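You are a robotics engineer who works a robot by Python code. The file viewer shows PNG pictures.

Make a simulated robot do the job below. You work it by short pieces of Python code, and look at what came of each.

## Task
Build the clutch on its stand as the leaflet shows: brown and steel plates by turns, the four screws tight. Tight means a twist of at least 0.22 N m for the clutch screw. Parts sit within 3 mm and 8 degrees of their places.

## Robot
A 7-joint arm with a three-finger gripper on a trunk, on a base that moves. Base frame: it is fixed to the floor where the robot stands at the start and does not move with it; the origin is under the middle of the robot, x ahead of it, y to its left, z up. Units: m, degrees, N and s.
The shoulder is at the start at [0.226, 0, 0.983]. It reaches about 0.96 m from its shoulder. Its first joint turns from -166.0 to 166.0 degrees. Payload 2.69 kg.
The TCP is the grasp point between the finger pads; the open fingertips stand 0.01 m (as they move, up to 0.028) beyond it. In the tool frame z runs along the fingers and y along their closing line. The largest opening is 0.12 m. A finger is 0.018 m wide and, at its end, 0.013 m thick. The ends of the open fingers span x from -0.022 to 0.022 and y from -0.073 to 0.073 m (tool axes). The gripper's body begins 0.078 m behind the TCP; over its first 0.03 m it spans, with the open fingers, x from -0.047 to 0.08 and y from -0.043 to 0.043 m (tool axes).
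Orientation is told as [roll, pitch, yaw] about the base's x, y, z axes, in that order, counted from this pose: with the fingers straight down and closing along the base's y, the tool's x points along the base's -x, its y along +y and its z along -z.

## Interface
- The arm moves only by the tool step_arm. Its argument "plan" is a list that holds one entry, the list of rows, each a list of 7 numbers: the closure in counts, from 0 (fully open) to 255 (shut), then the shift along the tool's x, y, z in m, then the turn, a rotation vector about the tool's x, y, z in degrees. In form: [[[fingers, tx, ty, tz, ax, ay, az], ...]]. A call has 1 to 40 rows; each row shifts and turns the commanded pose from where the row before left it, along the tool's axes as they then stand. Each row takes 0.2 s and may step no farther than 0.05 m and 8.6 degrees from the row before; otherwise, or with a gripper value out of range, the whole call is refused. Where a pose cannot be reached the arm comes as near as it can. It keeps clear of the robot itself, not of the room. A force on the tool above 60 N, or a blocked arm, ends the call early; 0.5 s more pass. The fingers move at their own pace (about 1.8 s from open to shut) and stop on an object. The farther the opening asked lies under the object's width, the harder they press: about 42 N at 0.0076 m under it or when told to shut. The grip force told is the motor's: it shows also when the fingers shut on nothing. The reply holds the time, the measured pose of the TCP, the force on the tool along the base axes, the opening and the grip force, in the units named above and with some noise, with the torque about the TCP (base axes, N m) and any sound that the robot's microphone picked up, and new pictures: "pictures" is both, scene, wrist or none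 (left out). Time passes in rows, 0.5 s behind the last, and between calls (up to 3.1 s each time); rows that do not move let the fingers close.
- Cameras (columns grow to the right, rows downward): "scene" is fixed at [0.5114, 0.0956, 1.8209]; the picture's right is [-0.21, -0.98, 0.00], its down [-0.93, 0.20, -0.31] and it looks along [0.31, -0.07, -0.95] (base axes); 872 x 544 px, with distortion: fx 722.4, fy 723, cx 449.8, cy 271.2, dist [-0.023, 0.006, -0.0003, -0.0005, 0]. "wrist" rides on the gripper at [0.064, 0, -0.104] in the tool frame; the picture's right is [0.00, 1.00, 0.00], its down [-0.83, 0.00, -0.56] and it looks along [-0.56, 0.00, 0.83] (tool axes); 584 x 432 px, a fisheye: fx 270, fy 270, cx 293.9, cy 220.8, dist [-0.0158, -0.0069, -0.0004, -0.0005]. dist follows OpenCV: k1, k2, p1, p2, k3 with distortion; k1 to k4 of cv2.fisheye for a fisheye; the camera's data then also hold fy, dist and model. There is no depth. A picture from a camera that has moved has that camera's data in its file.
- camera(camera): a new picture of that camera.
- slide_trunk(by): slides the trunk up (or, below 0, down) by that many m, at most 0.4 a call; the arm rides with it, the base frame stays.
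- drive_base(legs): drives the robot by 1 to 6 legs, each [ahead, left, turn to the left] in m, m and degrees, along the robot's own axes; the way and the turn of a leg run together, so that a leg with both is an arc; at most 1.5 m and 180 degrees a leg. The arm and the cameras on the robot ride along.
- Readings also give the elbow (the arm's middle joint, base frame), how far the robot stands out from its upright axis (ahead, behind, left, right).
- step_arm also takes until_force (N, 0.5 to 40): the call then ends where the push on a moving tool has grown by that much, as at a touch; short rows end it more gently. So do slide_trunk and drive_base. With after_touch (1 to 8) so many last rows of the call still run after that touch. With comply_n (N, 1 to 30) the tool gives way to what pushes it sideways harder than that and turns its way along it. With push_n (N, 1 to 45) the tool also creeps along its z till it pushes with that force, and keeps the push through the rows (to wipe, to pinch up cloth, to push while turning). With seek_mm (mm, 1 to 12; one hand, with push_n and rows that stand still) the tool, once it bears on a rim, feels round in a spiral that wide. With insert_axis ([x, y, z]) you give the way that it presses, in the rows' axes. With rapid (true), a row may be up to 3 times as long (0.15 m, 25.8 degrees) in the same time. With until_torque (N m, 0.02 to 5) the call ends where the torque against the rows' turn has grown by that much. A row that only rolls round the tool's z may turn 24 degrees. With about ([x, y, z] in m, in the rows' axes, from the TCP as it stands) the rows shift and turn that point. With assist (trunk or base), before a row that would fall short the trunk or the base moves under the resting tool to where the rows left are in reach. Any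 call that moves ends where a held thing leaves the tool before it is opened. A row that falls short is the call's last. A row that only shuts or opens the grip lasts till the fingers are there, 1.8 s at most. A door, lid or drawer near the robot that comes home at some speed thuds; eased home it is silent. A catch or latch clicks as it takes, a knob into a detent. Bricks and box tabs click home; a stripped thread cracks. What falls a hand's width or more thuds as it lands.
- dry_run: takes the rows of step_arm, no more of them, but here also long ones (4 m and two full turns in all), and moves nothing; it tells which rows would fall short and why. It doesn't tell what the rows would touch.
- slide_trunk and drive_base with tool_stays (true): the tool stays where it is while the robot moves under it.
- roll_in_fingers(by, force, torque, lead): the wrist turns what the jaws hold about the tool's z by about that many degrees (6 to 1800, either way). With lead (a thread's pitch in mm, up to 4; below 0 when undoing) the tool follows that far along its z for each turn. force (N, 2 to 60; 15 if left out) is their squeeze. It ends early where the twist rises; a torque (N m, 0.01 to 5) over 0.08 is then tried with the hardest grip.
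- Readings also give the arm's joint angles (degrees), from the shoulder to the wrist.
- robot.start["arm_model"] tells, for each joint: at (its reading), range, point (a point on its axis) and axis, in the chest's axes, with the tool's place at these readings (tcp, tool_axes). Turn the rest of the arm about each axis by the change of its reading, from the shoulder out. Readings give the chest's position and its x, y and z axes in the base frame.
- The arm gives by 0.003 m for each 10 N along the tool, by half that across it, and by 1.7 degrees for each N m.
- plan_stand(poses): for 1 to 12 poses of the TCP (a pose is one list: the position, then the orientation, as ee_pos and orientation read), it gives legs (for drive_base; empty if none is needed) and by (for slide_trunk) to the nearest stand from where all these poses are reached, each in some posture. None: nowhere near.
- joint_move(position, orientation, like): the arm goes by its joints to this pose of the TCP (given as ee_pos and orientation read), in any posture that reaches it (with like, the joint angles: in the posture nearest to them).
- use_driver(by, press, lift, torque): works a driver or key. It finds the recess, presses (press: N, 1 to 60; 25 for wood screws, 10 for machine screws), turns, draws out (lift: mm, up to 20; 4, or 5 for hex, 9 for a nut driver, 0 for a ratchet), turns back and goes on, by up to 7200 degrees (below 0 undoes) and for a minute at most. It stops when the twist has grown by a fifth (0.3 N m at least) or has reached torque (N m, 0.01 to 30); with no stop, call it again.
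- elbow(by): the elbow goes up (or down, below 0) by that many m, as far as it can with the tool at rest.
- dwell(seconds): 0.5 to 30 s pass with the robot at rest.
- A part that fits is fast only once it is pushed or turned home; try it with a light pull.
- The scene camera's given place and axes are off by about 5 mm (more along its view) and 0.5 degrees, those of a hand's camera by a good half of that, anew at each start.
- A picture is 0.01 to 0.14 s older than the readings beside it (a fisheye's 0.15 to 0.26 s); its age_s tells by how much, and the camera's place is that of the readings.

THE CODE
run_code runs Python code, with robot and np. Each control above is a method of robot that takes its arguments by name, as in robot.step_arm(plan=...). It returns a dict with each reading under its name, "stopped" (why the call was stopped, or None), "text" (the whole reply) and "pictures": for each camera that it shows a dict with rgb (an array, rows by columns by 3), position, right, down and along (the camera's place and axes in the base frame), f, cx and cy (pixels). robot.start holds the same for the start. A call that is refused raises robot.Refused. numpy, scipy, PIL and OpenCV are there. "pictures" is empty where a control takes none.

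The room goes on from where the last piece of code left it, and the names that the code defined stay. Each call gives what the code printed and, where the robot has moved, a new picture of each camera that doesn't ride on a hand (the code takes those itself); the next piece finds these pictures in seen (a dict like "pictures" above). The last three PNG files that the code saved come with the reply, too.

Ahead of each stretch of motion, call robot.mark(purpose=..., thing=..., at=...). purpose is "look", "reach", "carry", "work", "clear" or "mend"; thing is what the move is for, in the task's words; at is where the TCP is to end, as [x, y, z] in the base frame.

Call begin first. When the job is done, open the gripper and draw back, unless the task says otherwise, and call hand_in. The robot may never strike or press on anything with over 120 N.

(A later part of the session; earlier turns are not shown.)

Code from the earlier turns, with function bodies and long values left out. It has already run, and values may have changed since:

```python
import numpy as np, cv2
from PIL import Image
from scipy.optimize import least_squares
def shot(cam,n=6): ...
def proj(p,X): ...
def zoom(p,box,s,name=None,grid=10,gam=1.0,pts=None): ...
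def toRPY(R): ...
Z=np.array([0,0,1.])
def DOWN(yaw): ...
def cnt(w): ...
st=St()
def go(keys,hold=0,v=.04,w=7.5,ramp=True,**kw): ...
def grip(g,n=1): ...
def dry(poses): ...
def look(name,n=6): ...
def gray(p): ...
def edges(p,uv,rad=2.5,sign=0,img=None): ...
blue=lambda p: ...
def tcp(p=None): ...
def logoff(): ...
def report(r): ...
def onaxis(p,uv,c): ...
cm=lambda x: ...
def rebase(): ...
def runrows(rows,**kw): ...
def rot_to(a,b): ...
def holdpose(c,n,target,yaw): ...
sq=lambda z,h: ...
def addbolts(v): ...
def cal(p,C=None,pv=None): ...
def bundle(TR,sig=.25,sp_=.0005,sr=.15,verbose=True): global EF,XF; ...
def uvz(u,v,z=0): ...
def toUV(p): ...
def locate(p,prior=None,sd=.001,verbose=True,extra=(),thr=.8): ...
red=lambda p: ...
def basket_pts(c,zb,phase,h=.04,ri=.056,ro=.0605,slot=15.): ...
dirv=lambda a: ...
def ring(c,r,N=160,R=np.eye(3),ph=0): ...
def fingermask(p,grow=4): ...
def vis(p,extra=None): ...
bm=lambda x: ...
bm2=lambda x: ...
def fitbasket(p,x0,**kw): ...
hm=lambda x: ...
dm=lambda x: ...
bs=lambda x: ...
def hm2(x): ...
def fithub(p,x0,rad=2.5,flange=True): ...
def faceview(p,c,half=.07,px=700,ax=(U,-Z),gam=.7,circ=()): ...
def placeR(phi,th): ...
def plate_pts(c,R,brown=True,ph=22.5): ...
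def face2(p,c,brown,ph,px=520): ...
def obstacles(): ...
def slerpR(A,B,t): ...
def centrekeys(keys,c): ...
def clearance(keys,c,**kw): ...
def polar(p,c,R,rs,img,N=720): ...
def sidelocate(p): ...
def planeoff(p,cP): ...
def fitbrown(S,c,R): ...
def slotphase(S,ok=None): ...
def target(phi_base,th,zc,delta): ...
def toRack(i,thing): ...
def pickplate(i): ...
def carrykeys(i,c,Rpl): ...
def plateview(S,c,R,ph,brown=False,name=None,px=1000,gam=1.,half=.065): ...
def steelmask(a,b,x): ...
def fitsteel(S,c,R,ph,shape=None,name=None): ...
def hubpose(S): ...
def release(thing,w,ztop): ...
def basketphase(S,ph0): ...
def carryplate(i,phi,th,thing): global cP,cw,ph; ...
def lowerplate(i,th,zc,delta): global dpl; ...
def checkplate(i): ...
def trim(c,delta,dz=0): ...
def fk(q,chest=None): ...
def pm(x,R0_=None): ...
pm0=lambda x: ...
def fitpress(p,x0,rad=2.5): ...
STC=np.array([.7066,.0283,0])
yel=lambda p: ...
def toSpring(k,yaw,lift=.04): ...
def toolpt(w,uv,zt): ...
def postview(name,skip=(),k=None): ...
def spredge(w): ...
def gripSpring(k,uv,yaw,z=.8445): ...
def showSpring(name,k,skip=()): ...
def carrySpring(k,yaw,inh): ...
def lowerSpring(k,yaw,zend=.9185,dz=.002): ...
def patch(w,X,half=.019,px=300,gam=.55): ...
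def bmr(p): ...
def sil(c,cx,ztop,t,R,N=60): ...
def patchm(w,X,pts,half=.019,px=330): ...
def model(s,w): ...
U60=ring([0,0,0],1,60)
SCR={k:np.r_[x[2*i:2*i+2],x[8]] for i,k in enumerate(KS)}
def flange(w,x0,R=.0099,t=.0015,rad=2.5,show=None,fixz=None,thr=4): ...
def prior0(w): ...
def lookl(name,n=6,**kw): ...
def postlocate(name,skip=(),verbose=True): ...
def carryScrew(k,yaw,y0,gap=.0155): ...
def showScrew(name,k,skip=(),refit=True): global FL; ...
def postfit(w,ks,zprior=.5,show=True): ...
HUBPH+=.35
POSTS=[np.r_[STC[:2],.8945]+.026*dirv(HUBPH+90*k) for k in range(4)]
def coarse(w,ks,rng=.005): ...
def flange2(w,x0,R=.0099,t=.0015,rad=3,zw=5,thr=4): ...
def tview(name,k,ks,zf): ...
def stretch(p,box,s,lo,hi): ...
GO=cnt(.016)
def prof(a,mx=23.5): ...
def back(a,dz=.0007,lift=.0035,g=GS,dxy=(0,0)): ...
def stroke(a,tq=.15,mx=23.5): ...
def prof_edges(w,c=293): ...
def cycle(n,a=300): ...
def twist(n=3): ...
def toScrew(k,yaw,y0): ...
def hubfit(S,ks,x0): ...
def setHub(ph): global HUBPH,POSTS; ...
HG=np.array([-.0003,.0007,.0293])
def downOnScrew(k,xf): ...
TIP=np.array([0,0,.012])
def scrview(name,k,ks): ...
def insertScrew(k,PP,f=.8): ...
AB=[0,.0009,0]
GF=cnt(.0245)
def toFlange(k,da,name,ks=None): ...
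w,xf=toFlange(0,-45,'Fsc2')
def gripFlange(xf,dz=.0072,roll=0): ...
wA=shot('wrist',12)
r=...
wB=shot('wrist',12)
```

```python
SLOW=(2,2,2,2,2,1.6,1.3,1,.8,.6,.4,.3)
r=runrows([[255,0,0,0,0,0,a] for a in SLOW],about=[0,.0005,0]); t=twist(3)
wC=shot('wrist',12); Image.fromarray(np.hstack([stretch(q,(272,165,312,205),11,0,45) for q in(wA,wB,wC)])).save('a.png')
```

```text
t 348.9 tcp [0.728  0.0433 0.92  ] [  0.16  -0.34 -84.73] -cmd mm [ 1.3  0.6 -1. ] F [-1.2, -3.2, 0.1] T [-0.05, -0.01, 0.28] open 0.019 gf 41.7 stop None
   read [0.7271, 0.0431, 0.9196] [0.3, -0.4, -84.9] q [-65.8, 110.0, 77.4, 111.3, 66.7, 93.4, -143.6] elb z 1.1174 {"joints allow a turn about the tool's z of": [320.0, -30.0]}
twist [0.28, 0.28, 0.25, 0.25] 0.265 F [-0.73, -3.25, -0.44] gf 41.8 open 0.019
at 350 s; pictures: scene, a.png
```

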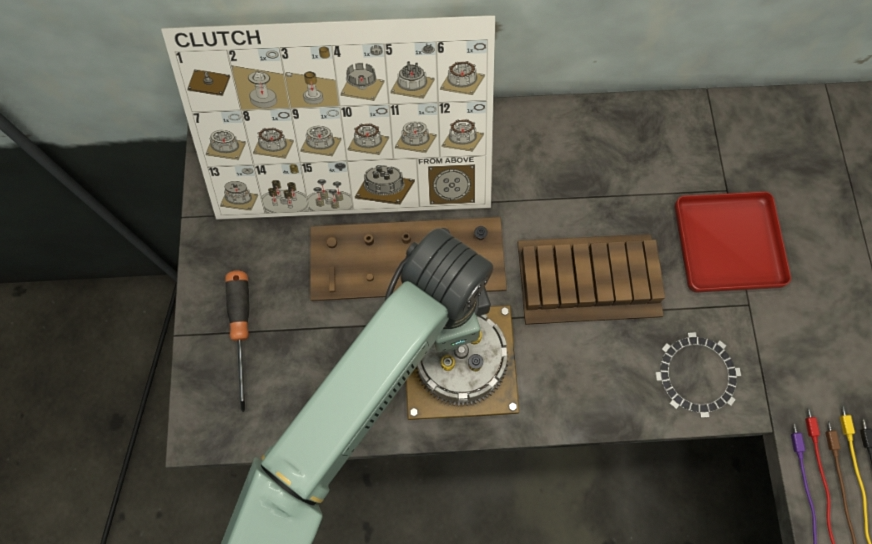

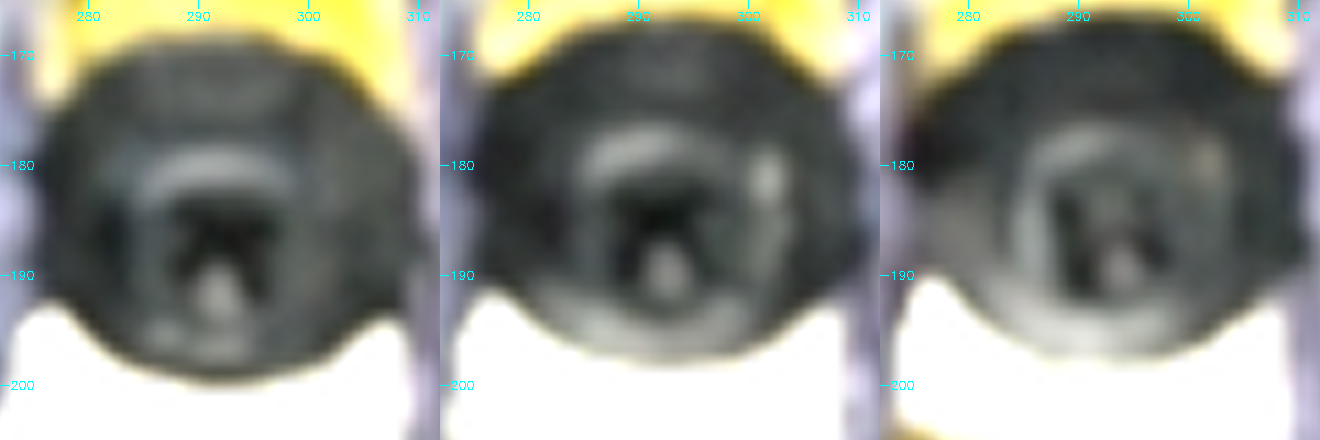

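```python
rebase(); st.p=np.r_[.7278,.0430,.9203]
d=dry([(st.p+[0,0,.026],DOWN(275)),(np.r_[SCR['sc3'][:2],.9],DOWN(260)),(np.r_[SCR['sc3'][:2],.85],DOWN(260)),(np.r_[SCR['sc4'][:2],.85],DOWN(260)),(POSTS[1]+[0,0,.05],DOWN(260)),(POSTS[1]+[0,0,.03],DOWN(260)),(POSTS[1]+[0,0,.03],DOWN(110)),(POSTS[1]+[0,0,.03],DOWN(-40))])
if 'every row' in d['text']:
    robot.mark(purpose='clear',thing='clutch screw',at=[.7278,.043,.946])
    r=grip(cnt(.0228),1)
    w,xf=toScrew('sc3',260,275.3)
    S=shot('scene',10); x=hubfit(S,(1,3),[*STC[:2],33.]); Image.fromarray(w['rgb']).resize((1168,864),Image.BICUBIC).save('b.png')
```

```text
every row is in reach
t 351.0 tcp [0.7277 0.0442 0.9221] [  0.1   -0.34 -85.32] -cmd mm [-0.1  1.2  1.8] F [0.6, 0.6, 0.6] T [0.0, 0.04, 0.01] open 0.0224 gf 0.1 stop None
   read [0.7274, 0.0438, 0.9213] [0.3, -0.4, -85.4] q [-65.9, 110.0, 77.3, 111.2, 66.7, 93.6, -143.0] elb z 1.1214 {'mean force': [-0.46, -1.31, -0.49], "joints allow a turn about the tool's z of": [320.0, -30.0]}
t 353.5 tcp [0.8955 0.0099 0.8594] [  -0.07   -0.   -100.39] -cmd mm [-1.2 -2.5  0.4] F [-0.4, -0.3, 0.3] T [0.01, -0.02, -0.03] open 0.0159 gf 0.0 stop None
   read [0.8959, 0.0108, 0.8576] [0.0, 0.0, -100.6] q [-40.0, 102.9, 90.0, 76.5, 77.4, 93.0, -116.3] elb z 1.0702 {"joints allow a turn about the tool's z of": [290.0, -60.0]}
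  locate n 5 inl 3 med 0.45 shift mm [ 0.4  0.2 -1.3] [ 0.04 -0.02  0.03] sd [0.36 0.3  0.37]
  vis tcp [0.896  0.0101 0.858 ] [  -0.05    0.04 -100.36]
flange tool mm [ 3.24  0.1  37.3 ] n 28 med 0.26
fit [ 0.7068  0.0282 32.9378] med px 0.08 n [17, 19]
at 354 s; pictures: scene, a.png, b.png
```

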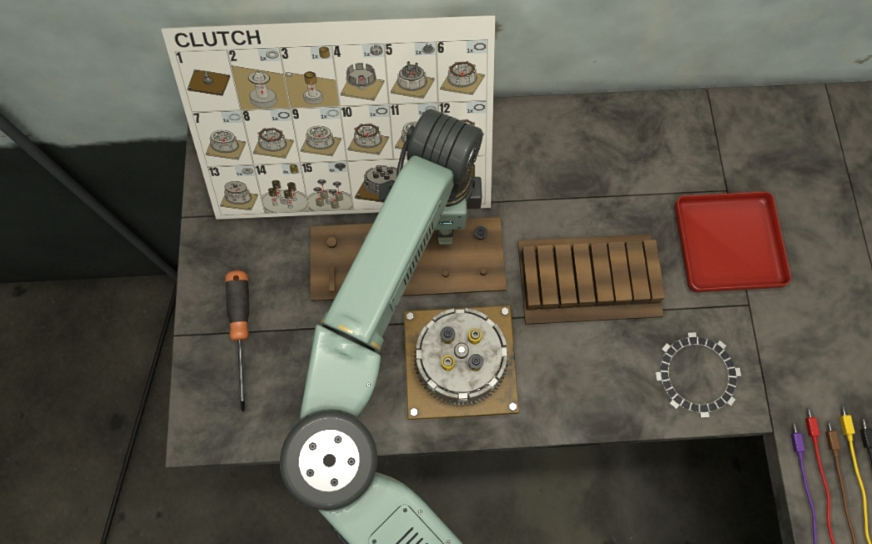

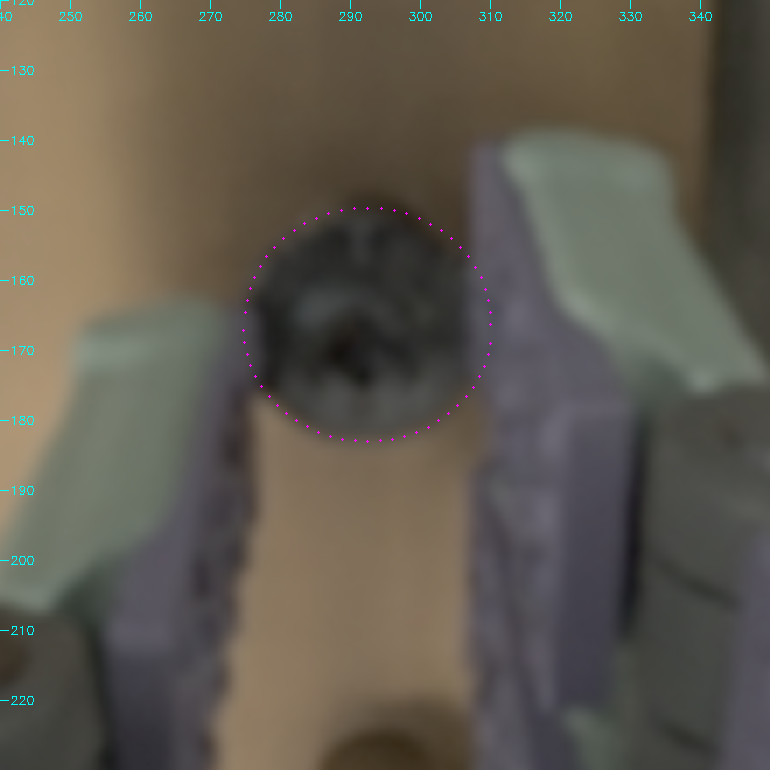

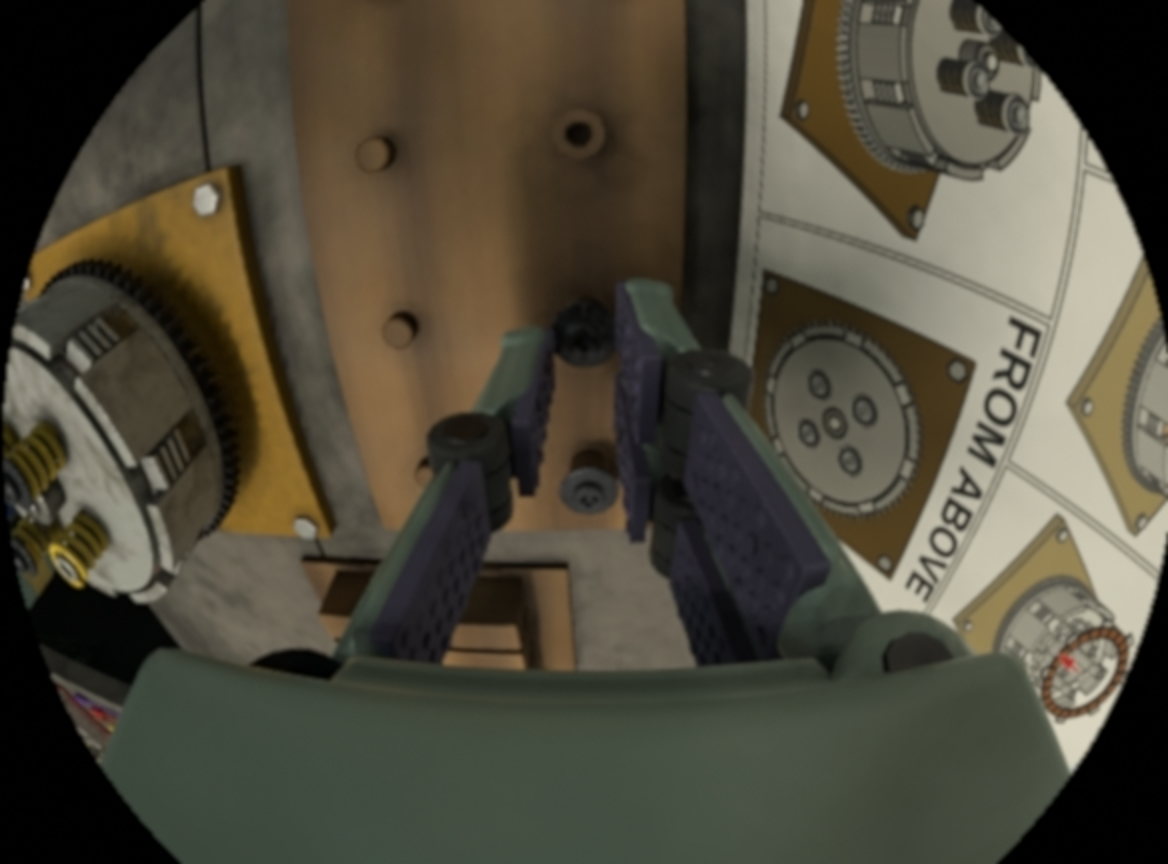

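```python
setHub(32.95)
Image.fromarray(patch(w,np.r_[STC[:2],.888],half=.05,px=800,gam=.7)).save('b.png')
GS=cnt(.0015)
w,xf=downOnScrew('sc3',xf)
if np.hypot(xf[0]-HG[0],xf[1]-HG[1])<.0016:
    pre=.0004+max(0,(3-st.r['wrist_force'][2]))*.0003
    r=runrows([[GS,xf[0]-HG[0],0,pre,0,0,0],[GS,0,0,0,0,0,0],[GS,0,0,0,0,0,0]])
    w=lookl('Gsc3'); tp,tR=tcp(w); zoom(w,(250,130,340,220),10,'a.png',gam=.55,pts=proj(cal(w),(HG+U60*.0099+np.outer(U60[:,0]>0,Z)*.0015)@tR.T+tp)); print(prof_edges(w))
```

```text
t 355.2 tcp [0.8967 0.0135 0.8504] [  -0.04    0.06 -100.45] -cmd mm [ 0.6 -0.2  1.5] F [0.8, 0.7, 1.5] T [-0.01, 0.04, 0.03] open 0.0159 gf 0.1 stop None
   read [0.8957, 0.0139, 0.8509] [0.0, 0.0, -100.6] q [-40.3, 102.2, 90.5, 76.7, 77.9, 92.3, -116.0] elb z 1.0643 {"joints allow a turn about the tool's z of": [280.0, -60.0]}
  locate n 4 inl 2 med 0.77 shift mm [-0.5  0.4 -1.2] [ 0.05 -0.04  0.01] sd [0.39 0.29 0.4 ]
  vis tcp [0.8963 0.0139 0.8492] [  -0.02    0.11 -100.44]
flange tool mm [-1.25  0.26 28.49] n 23 med 0.13
t 355.8 tcp [0.8965 0.0134 0.85  ] [   0.      0.06 -100.45] -cmd mm [0.4 0.5 1.7] F [0.6, 0.3, 3.2] T [-0.01, -0.03, 0.0] open 0.0098 gf 23.9 stop None
   read [0.8955, 0.014, 0.8505] [0.1, 0.0, -100.6] q [-40.4, 102.2, 90.5, 76.8, 78.0, 92.2, -116.1] elb z 1.0643 {'mean force': [0.06, 0.8, 2.3], "joints allow a turn about the tool's z of": [290.0, -60.0]}
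  locate n 4 inl 2 med 0.68 shift mm [-0.4  0.3 -1.3] [ 0.05 -0.04  0.02] sd [0.4  0.29 0.42]
  vis tcp [0.8961 0.0139 0.8487] [   0.03    0.11 -100.43]
[148.62 164.23 191.47 202.66  15.61  11.19]
at 356 s; pictures: scene, b.png, a.png
```

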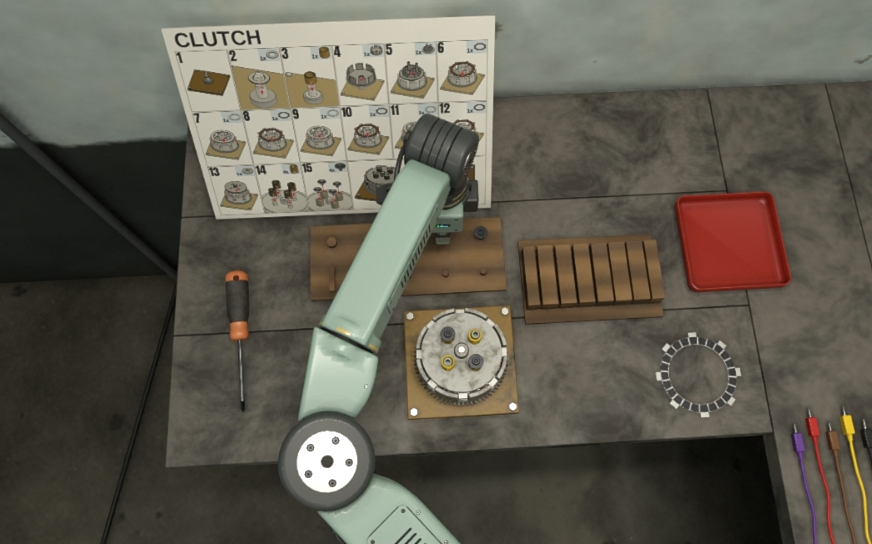

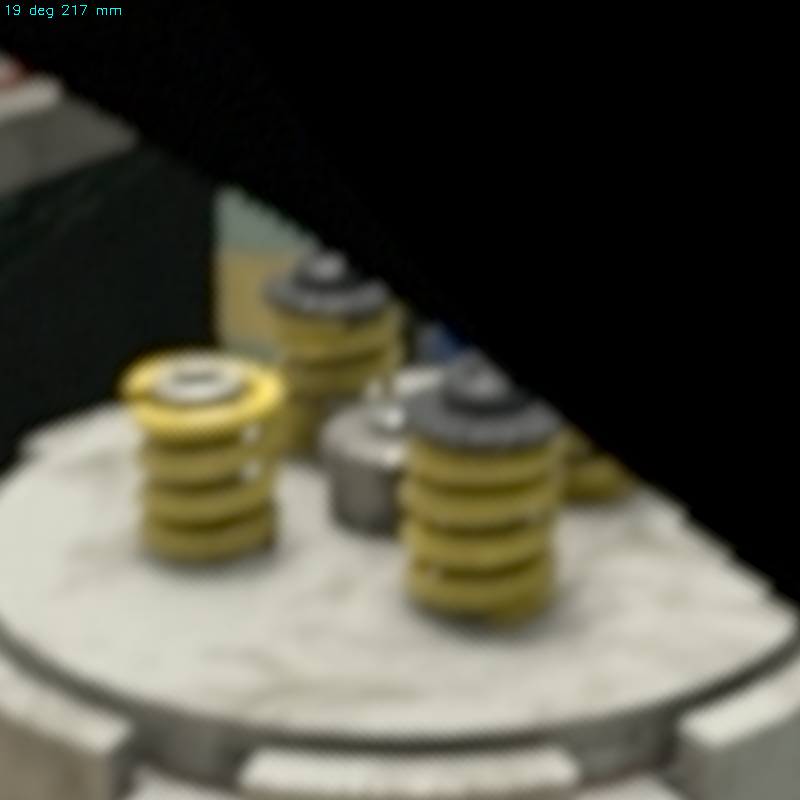

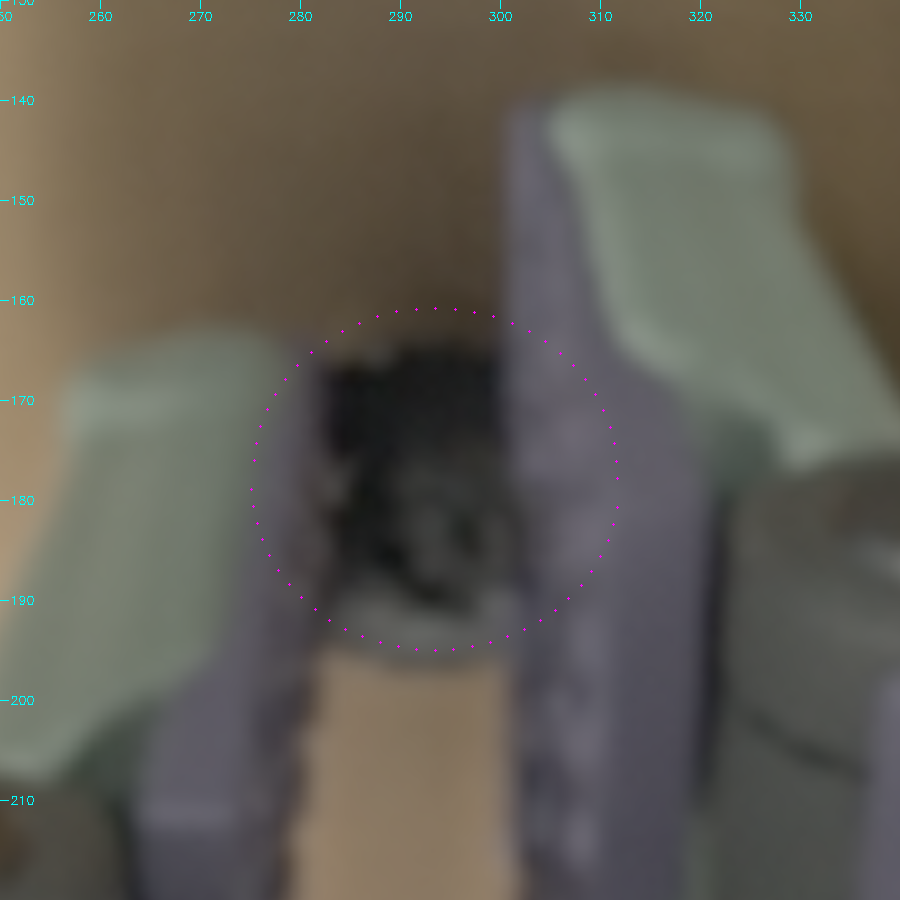

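```python
g=cnt(.0135)
r=runrows([[g,0,0,-.0005,0,0,0],[g,-.0013,0,0,0,0,0],[GS,0,0,.0009,0,0,0],[GS,0,0,0,0,0,0],[GS,0,0,0,0,0,0]])
w=lookl('Gsc3'); tp,tR=tcp(w); zoom(w,(250,130,340,220),10,'a.png',gam=.55,pts=proj(cal(w),(HG+U60*.0099+np.outer(U60[:,0]>0,Z)*.0015)@tR.T+tp)); print(prof_edges(w))
```

```text
t 357.8 tcp [0.8959 0.0121 0.8495] [  -0.01    0.17 -100.64] -cmd mm [-0.  -0.5  1.2] F [-0.2, 0.4, 3.1] T [0.0, -0.03, 0.0] open 0.0076 gf 37.5 stop None
   read [0.8968, 0.0124, 0.8488] [0.1, 0.1, -100.8] q [-40.3, 102.2, 90.5, 77.0, 78.0, 92.2, -116.0] elb z 1.0643 {'mean force': [-0.82, 0.51, 2.97], "joints allow a turn about the tool's z of": [280.0, -60.0]}
  locate n 4 inl 2 med 0.52 shift mm [ 0.   0.2 -1. ] [ 0.05 -0.01  0.03] sd [0.37 0.29 0.38]
  vis tcp [0.896  0.0124 0.8485] [  -0.01    0.22 -100.61]
[151.98 162.6  194.85 198.24  10.62   3.39]
at 358 s; pictures: scene, a.png
```

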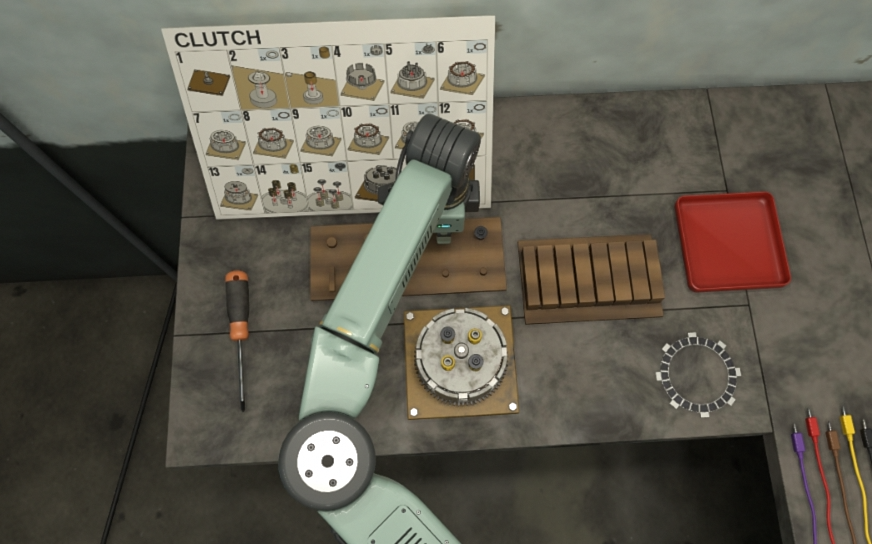

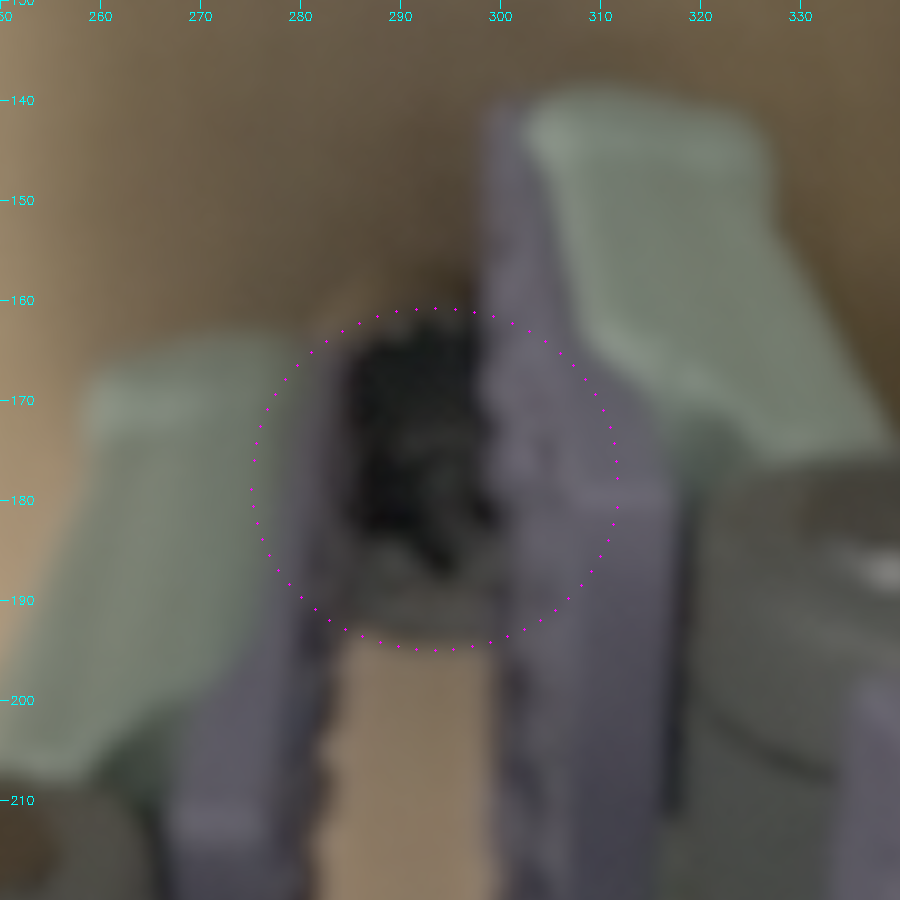

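```python
FL=np.array([-.0005,.001,.0293])
r=carryScrew(3,260,259.4,gap=.015)
w=look('Hsc3'); locate(w,prior=prior0(w),sd=.0015); tp,tR=tcp(w); print(tp,toRPY(tR),(tp+tR@(FL+TIP)-POSTS[3])*1e3,prof_edges(w))
def hubmodel(PP,done):
    return np.vstack([ring(q+[0,0,.002],.0097,40) if k in done else ring(q,.0052,24) for k,q in enumerate(PP)])
zoom(w,(180,60,400,270),4.5,'a.png',gam=.7,pts=proj(cal(w),np.vstack([hubmodel(POSTS,(0,2)),(FL+U60*.0099+np.outer(U60[:,0]>0,Z)*.0015)@tR.T+tp])))
```

```text
t 360.3 tcp [0.7191 0.0073 0.9411] [   0.2     0.08 -100.19] -cmd mm [-0.7  0.1  0.8] F [-0.1, -0.9, -1.1] T [0.0, 0.02, 0.02] open 0.0076 gf 37.3 stop None
   read [0.7187, 0.007, 0.9395] [0.3, 0.0, -100.3] q [-61.9, 110.9, 74.5, 111.8, 64.9, 95.5, -133.7] elb z 1.1214 {"joints allow a turn about the tool's z of": [310.0, -40.0]}
  locate n 16 inl 12 med 0.58 shift mm [ 1.2 -0.3  1. ] [ 0.03 -0.02  0.05] sd [0.35 0.31 0.33]
[0.7205 0.007  0.9421] [   0.2154    0.1204 -100.1373] [ 0.778  -0.0617  6.2594] [142.43 161.1  198.22 207.04  18.67   8.82]
at 360 s; pictures: scene, a.png
```

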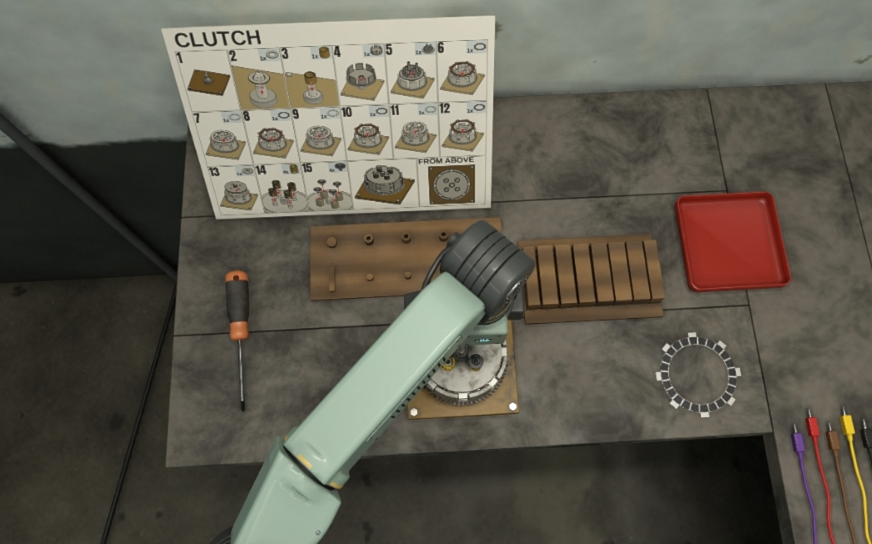

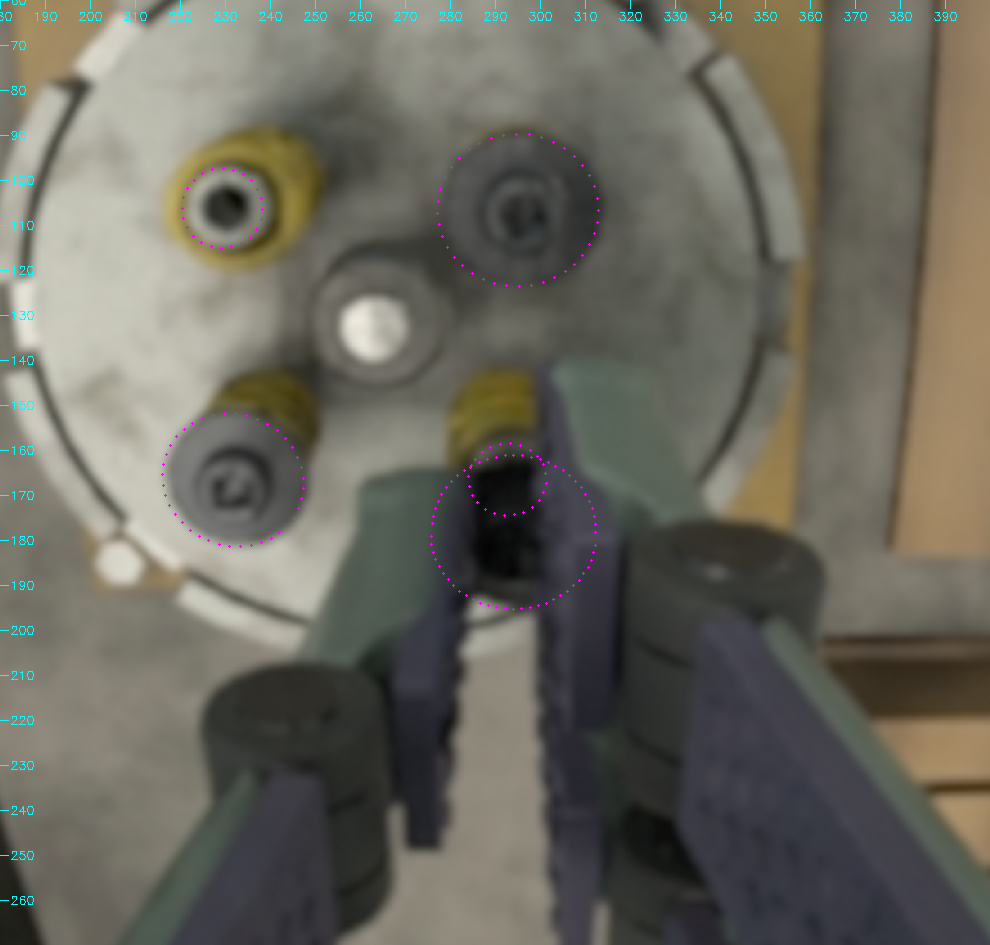

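```python
def hubview(w,ks,done,zprior=.3):
    g=blue(w); gg=np.maximum(gray(w),w['f32'][...,0]); x=np.zeros(7); pv0=w['pv'].copy(); lt={a:b for a,b in w.items() if a not in('rgb','f32')}; mk=vis(w); U40=ring([0,0,0],1,40)
    def M(y,k,j):
        c=np.r_[STC[:2],.8945]+.026*dirv(HUBPH+90*k+y[3])
        if j==2:
            near=(U40[:,:2]@(w['position']-c)[:2])>0; return c+[0,0,.002]+U40*(.0097+y[6]*1e-3)-np.outer(near,Z)*.0012
        return c+U40*((.0052+y[4]*1e-3) if j==0 else (.0029+y[5]*1e-3))
    C=lambda y:cal(lt,None,pv0+np.r_[y[:3]*1e-3,0,0,0])
    for it in range(3):
        E=[]
        for k,j in [(k,j) for k in ks for j in(0,1)]+[(k,2) for k in done]:
            X=M(x,k,j); uv=proj(C(x),X); e,n,wt=edges(w,uv,3 if it==0 else 1.5,-1 if j==0 else 1,gg if j==2 else g); E.append((k,j,e,n,(wt>5)&mk(X,uv)))
        def f(y):
            c=C(y); q=np.concatenate([np.sum((proj(c,M(y,k,j))-e)*n,1)[ok] for k,j,e,n,ok in E])
            return np.r_[np.sign(q)*.4*np.sqrt(np.log1p((q/.4)**2)),y[2]*zprior*3,y[3]*.5,y[4:]*.5,y[:2]*.05]
        o=least_squares(f,x); x=o.x
    w['pv']=pv0+np.r_[x[:3]*1e-3,0,0,0]; st.p,st.R=tcp(w)
    print('  hubview shift mm',x[:3].round(2),'hub turn',x[3].round(2),'dr',x[4:].round(2),'med',np.median(np.abs(o.fun)).round(2),[int(e[4].sum()) for e in E],'tcp',st.p)
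    return [np.r_[STC[:2],.8945]+.026*dirv(HUBPH+90*k+x[3]) for k in range(4)]
def scrview2(name,k,ks,done):
    w=look(name); locate(w,prior=prior0(w),sd=.0015,verbose=False)
    if ks: coarse(w,ks,.003)
    PP=hubview(w,ks,done); tp,tR=tcp(w); b=tp+tR@(FL+TIP)
    print('  tip err mm',((b-PP[k])*1e3).round(2),'rpy',toRPY(tR).round(2))
    zoom(w,(200,75,380,235),5.5,'a.png',gam=.7,pts=proj(cal(w),np.vstack([hubmodel(PP,done),(FL+U60*.0099+np.outer(U60[:,0]>0,Z)*.0015)@tR.T+tp]))); return w,PP
PP=hubview(w,(1,),(0,2)); tp,tR=tcp(w); print((tp+tR@(FL+TIP)-PP[3])*1e3)
R=DOWN(260); r=go([(PP[3]+[0,0,.002]-R@(FL+TIP),R,None,.003)],ramp=False,hold=1,until_force=4)
w,PP=scrview2('H2sc3',3,(1,),(0,2))
```

```text
hubview shift mm [-0.51  0.07  0.56] hub turn 0.08 dr [0.03 0.12 0.24] med 0.17 [40, 40, 31, 36] tcp [0.7199 0.0071 0.9426]
[ 0.2394 -0.0164  6.8154]
t 361.1 tcp [0.7193 0.0066 0.9361] [   0.04   -0.03 -100.17] -cmd mm [-0.6 -0.5 -1.7] F [0.7, -0.1, 0.0] T [0.04, 0.02, 0.01] open 0.0076 gf 37.5 stop None
   read [0.7184, 0.0077, 0.9356] [0.2, 0.0, -100.3] q [-61.9, 110.6, 75.0, 112.1, 65.3, 95.1, -133.8] elb z 1.1222 {"joints allow a turn about the tool's z of": [310.0, -40.0]}
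  coarse [156.1603  -0.0005   0.    ]
  hubview shift mm [-0.07 -0.06  0.31] hub turn 0.13 dr [-0.04  0.16  0.18] med 0.1 [40, 40, 32, 35] tcp [0.7199 0.0064 0.9368]
  tip err mm [ 0.   -0.79  1.02] rpy [   0.06    0.01 -100.16]
at 361 s; pictures: scene, a.png
```

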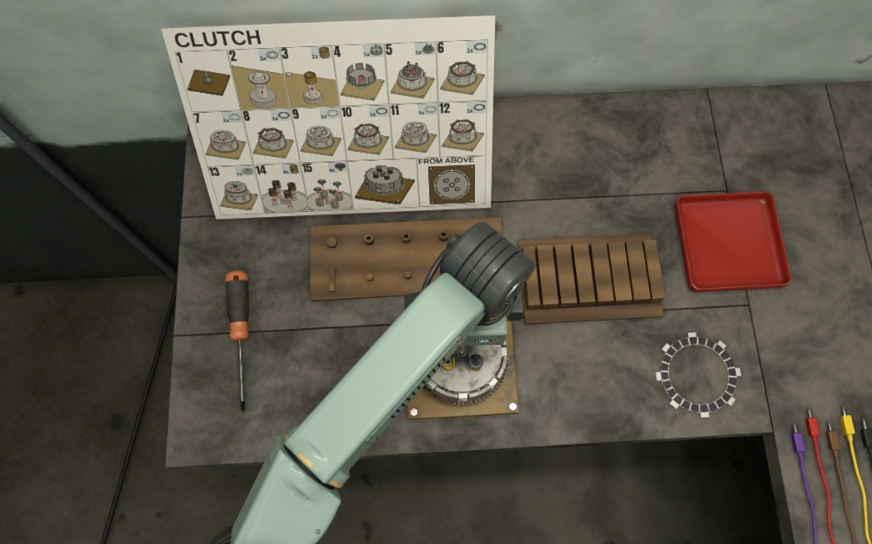

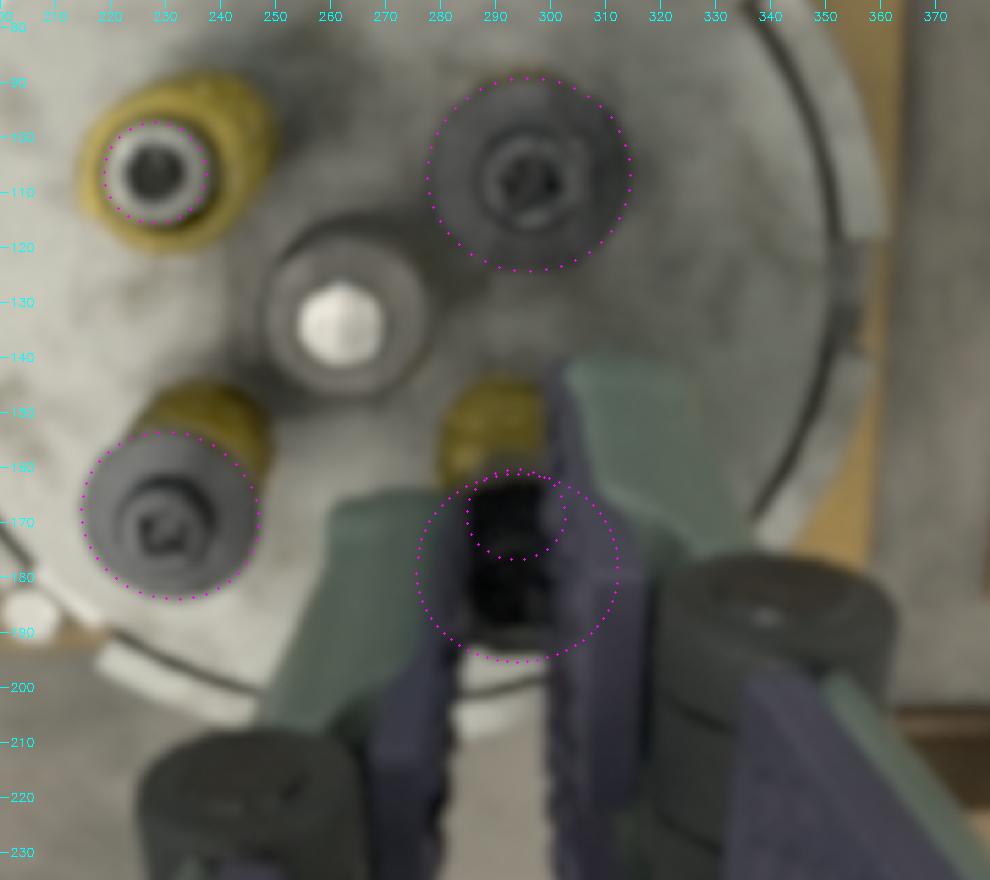

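```python
r=insertScrew(3,PP,f=.5); w,PP=scrview2('H3sc3',3,(1,),(0,2))
```

```text
t 362.5 tcp [0.7188 0.008  0.9292] [   0.32   -0.04 -100.18] -cmd mm [-1.1  1.2  1.2] F [0.8, -1.0, 5.6] T [0.09, -0.07, -0.03] open 0.0076 gf 36.7 stop None
   read [0.718, 0.0079, 0.9296] [0.3, -0.1, -100.4] q [-61.8, 109.7, 75.2, 112.6, 66.2, 95.1, -134.1] elb z 1.1167 {"joints allow a turn about the tool's z of": [310.0, -40.0]}
  coarse [164.7116   0.       0.    ]
  hubview shift mm [-0.27 -0.03  0.24] hub turn 0.62 dr [-0.03  0.16  0.23] med 0.11 [40, 40, 28, 38] tcp [0.7198 0.0069 0.9292]
  tip err mm [-0.04 -0.52 -6.58] rpy [   0.34   -0.04 -100.22]
at 363 s; pictures: scene, a.png
```

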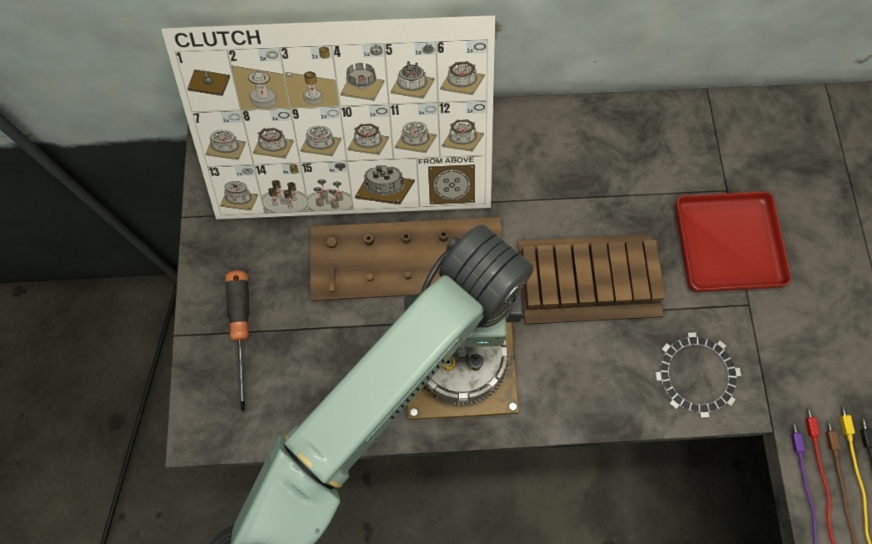

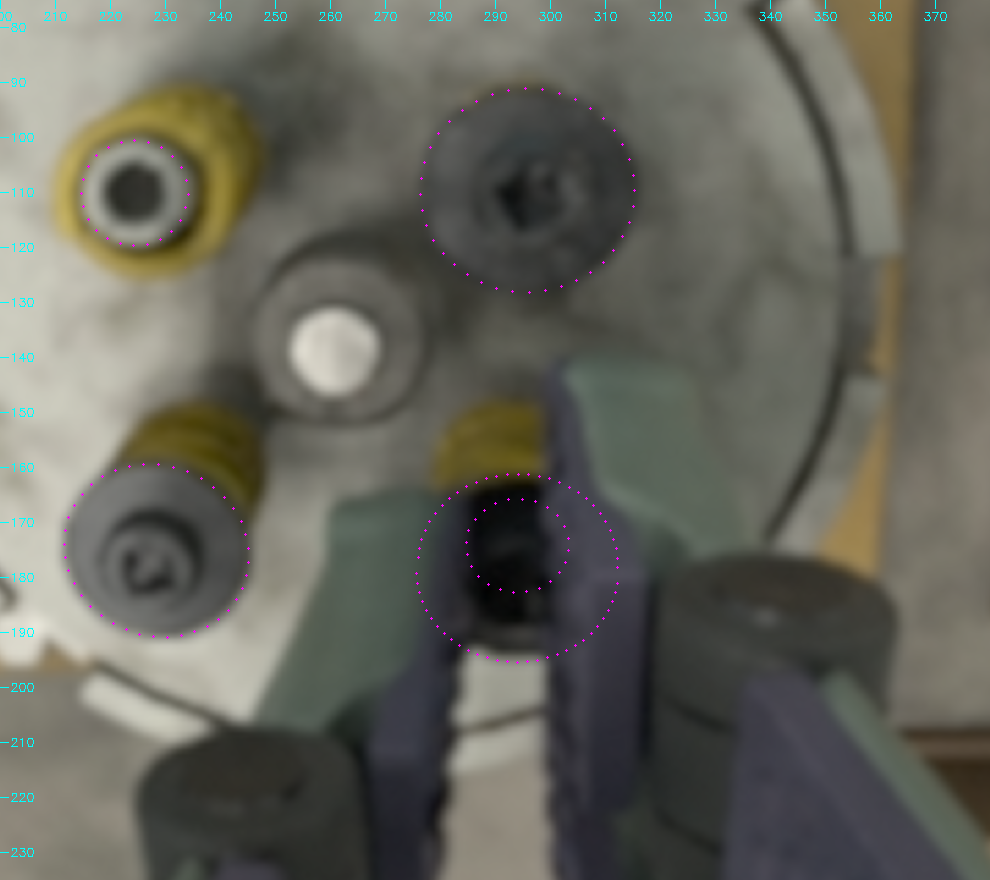

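```python
robot.mark(purpose='work',thing='clutch screw',at=[round(float(v),4) for v in(st.p-[0,0,.004])])
def back(a,dz=.0007,lift=.0062,g=None,dxy=(0,0)):
    g=GS if g is None else g
    rows=[[GO,0,0,-.002,0,0,0],[GO,dxy[0],dxy[1],-(lift-.002),0,0,0]]+[[GO,0,0,0,0,0,-float(x)] for x in prof(a)]+[[GO,0,0,lift-.0025,0,0,0],[GO,0,0,.0017,0,0,0],[g,0,0,.0008+dz,0,0,0],[g,0,0,0,0,0,0],[g,0,0,0,0,0,0]]
    return runrows(rows,about=AB)
def cycle(n,a=300,dz0=.0007):
    for i in range(n):
        fz=st.r.get('mean force',st.r['wrist_force'])[2]
        r=stroke(a,tq=.13)
        if r['stopped']: return r
        if abs(r['wrist_torque'][2])>.09: print('torque high'); return r
        r=back(a,dz=dz0+np.clip((3.8-fz)*.00015,-.0004,.0004))
        if not(.0066<r['opening']<.0105) or np.hypot(*r['mean force'][:2])>5 or not(.8<r['mean force'][2]<8): print('check'); return r
    return r
r=cycle(2); w,PP=scrview2('C2sc3',3,(1,),(0,2))
```

```text
t 365.7 tcp [0.72   0.0053 0.9281] [ -0.33  -0.14 -40.01] -cmd mm [ 0.2 -1.6 -1.1] F [-0.1, -2.3, 2.2] T [-0.02, 0.04, 0.01] open 0.0076 gf 36.9 stop None
   read [0.7196, 0.0065, 0.9274] [-0.3, -0.2, -40.1] q [-58.9, 101.1, 70.3, 112.2, 71.4, 103.3, 162.6] elb z 1.0724 {"joints allow a turn about the tool's z of": [10.0, -340.0]}
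t 370.0 tcp [0.7191 0.0071 0.9276] [  0.1   -0.31 -99.79] -cmd mm [-0.7  0.3 -1.2] F [2.0, -1.3, 5.0] T [0.02, -0.15, 0.01] open 0.0076 gf 31.8 stop None
   read [0.7194, 0.0079, 0.9285] [0.0, -0.2, -99.9] q [-62.3, 111.4, 76.7, 112.5, 65.0, 93.1, -133.7] elb z 1.1278 {'mean force': [1.85, -0.87, 4.46], "joints allow a turn about the tool's z of": [310.0, -40.0]}
t 373.2 tcp [0.7194 0.0064 0.9278] [ -0.08  -0.3  -40.05] -cmd mm [-0.4 -0.4 -1. ] F [3.5, -2.3, 5.7] T [0.03, -0.08, 0.06] open 0.0072 gf 41.5 stop None
   read [0.7196, 0.0064, 0.9277] [-0.1, -0.2, -40.2] q [-59.5, 102.7, 71.0, 112.6, 70.7, 101.8, 162.9] elb z 1.0737 {"joints allow a turn about the tool's z of": [10.0, -340.0]}
t 377.6 tcp [0.7197 0.0074 0.9274] [  0.28  -0.27 -99.69] -cmd mm [-0.1  0.6 -0.8] F [0.5, -0.7, 4.1] T [-0.06, -0.06, 0.02] open 0.0077 gf 33.4 stop None
   read [0.7187, 0.007, 0.9273] [0.2, -0.3, -99.8] q [-61.8, 109.1, 75.3, 112.8, 66.6, 95.1, -134.8] elb z 1.1167 {'mean force': [1.83, -1.28, 4.32], "joints allow a turn about the tool's z of": [310.0, -40.0]}
  coarse [153.631   0.      0.   ]
  hubview shift mm [-0.36 -0.12  0.07] hub turn 0.57 dr [-0.    0.17  0.18] med 0.18 [40, 40, 28, 37] tcp [0.7201 0.0069 0.9273]
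  tip err mm [ 0.2  -0.56 -8.45] rpy [  0.3   -0.25 -99.64]
at 378 s; pictures: scene, a.png
```

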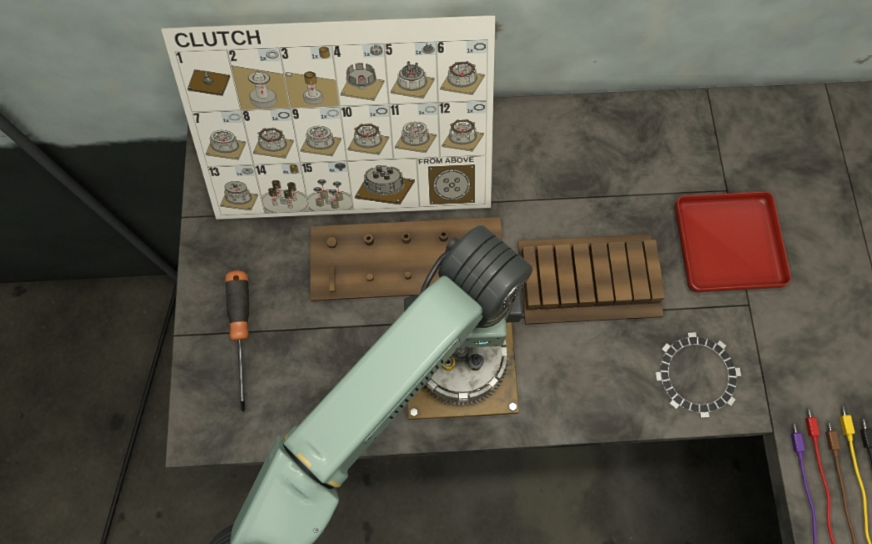

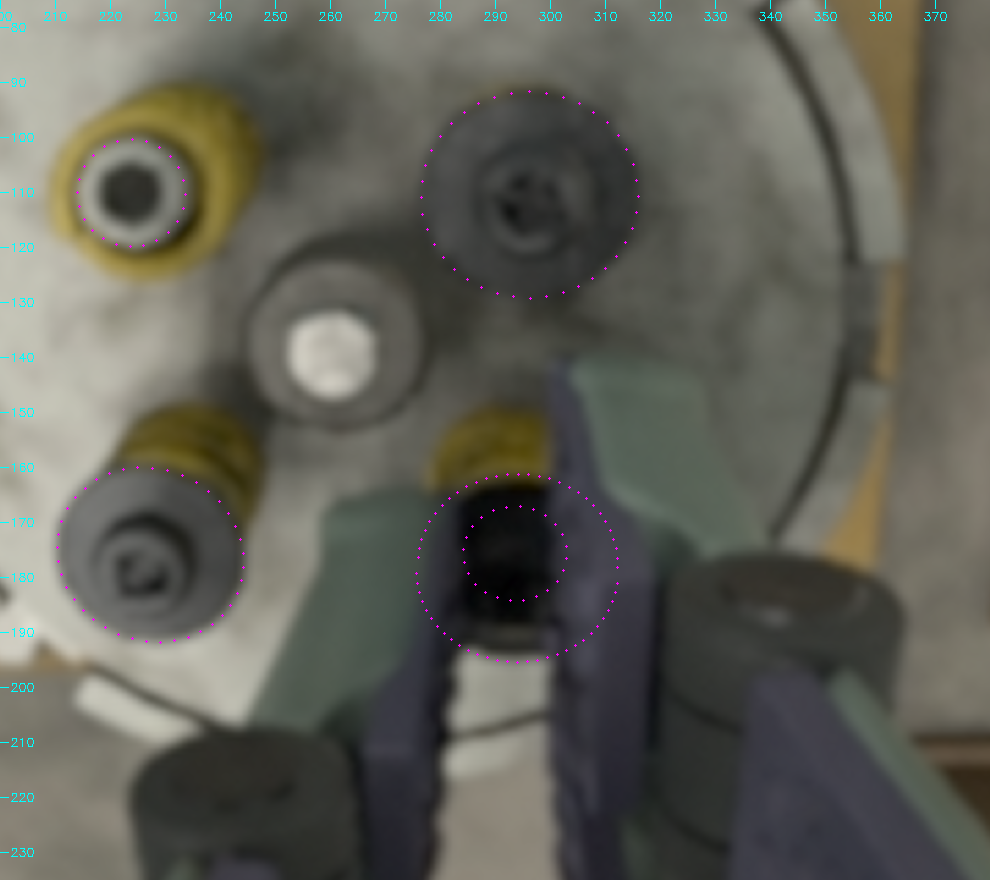

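```python
def cycle(n,a=300,dz0=.0007):
    for i in range(n):
        F=np.array(st.r.get('mean force',st.r['wrist_force']))
        r=stroke(a,tq=.13)
        if r['stopped']: return r
        if abs(r['wrist_torque'][2])>.1: print('torque high'); return r
        d=np.r_[(F[:2]+r['wrist_force'][:2])/2*.00015,0]@st.R
        r=back(a,dz=dz0+np.clip((3.6-F[2])*.00015,-.0004,.0004),dxy=(float(d[0]),float(d[1])))
        if not(.0066<r['opening']<.0105) or np.hypot(*r['mean force'][:2])>5 or not(.8<r['mean force'][2]<8): print('check'); return r
    return None
r=cycle(2)
if r is None:
    w,PP=scrview2('C4sc3',3,(1,),(0,2)); r=stroke(300,tq=.13); print(r['stopped'])
w=lookl('C5sc3'); zoom(w,(200,75,380,235),5.5,'b.png',gam=.7)
```

```text
t 381.0 tcp [0.7197 0.0057 0.9257] [ -0.22  -0.03 -39.72] -cmd mm [-0.4 -1.2 -1.6] F [1.8, 0.5, 2.6] T [0.08, -0.08, -0.01] open 0.0074 gf 42.1 stop None
   read [0.7194, 0.0066, 0.9264] [-0.1, -0.1, -40.0] q [-58.9, 100.9, 70.3, 112.7, 71.8, 103.3, 162.1] elb z 1.0682 {"joints allow a turn about the tool's z of": [10.0, -340.0]}
t 385.2 tcp [0.7193 0.0066 0.9266] [  0.1   -0.24 -99.75] -cmd mm [-1.  -0.2 -0.2] F [1.6, -0.1, 3.8] T [0.01, -0.06, -0.02] open 0.008 gf 30.7 stop None
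   read [0.7196, 0.0076, 0.9257] [0.3, -0.1, -100.0] q [-62.2, 111.2, 76.4, 112.6, 65.3, 93.4, -133.8] elb z 1.1235 {'mean force': [1.65, -0.58, 3.88], "joints allow a turn about the tool's z of": [310.0, -40.0]}
t 388.4 tcp [0.7207 0.0064 0.9259] [ -0.19  -0.06 -39.99] -cmd mm [ 0.3 -0.5 -0.8] F [0.2, -0.7, 2.9] T [0.09, -0.01, 0.05] open 0.0076 gf 42.6 stop None
   read [0.7196, 0.006, 0.926] [-0.1, -0.1, -40.1] q [-59.3, 102.3, 71.4, 112.6, 71.0, 101.8, 162.8] elb z 1.0736 {"joints allow a turn about the tool's z of": [10.0, -340.0]}
t 392.7 tcp [0.7194 0.0069 0.9254] [   0.24   -0.25 -100.12] -cmd mm [-1.1  0.1 -0.7] F [0.9, -1.0, 2.4] T [-0.04, -0.02, 0.01] open 0.0084 gf 10.2 stop None
   read [0.7193, 0.0062, 0.9258] [0.2, -0.3, -100.2] q [-61.9, 109.0, 75.3, 112.9, 66.7, 95.0, -134.4] elb z 1.1119 {'mean force': [1.13, -0.38, 2.59], "joints allow a turn about the tool's z of": [310.0, -40.0]}
  coarse [151.0601   0.       0.0005]
  hubview shift mm [-0.55 -0.29  0.4 ] hub turn 1.01 dr [0.04 0.17 0.23] med 0.18 [40, 40, 27, 38] tcp [0.72   0.0076 0.9263]
  tip err mm [-0.04 -0.04 -9.46] rpy [   0.26   -0.23 -100.08]
t 395.5 tcp [0.7213 0.0064 0.9251] [-0.39  0.29 30.61] -cmd mm [ 1.3 -1.2 -1.3] F [3.5, 1.1, 0.8] T [0.04, -0.1, -0.16] open 0.0073 gf 41.5 stop stopped in row 12: the torque grew by the amount asked; the commanded pose is now the measured one
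   read [0.7224, 0.0062, 0.9251] [-0.4, 0.3, 30.6] q [-59.8, 103.9, 72.7, 112.3, 70.1, 99.8, 93.0] elb z 1.084 {"joints allow a turn about the tool's z of": [80.0, -270.0], 'stopped in row 12': 'the torque grew by the amount asked; the commanded pose is now the measured one'}
stopped in row 12: the torque grew by the amount asked; the commanded pose is now the measured one
  locate: too few 0
  vis tcp [0.7219 0.0063 0.9254] [-0.39  0.29 30.61]
at 396 s; pictures: scene, a.png, b.png
```

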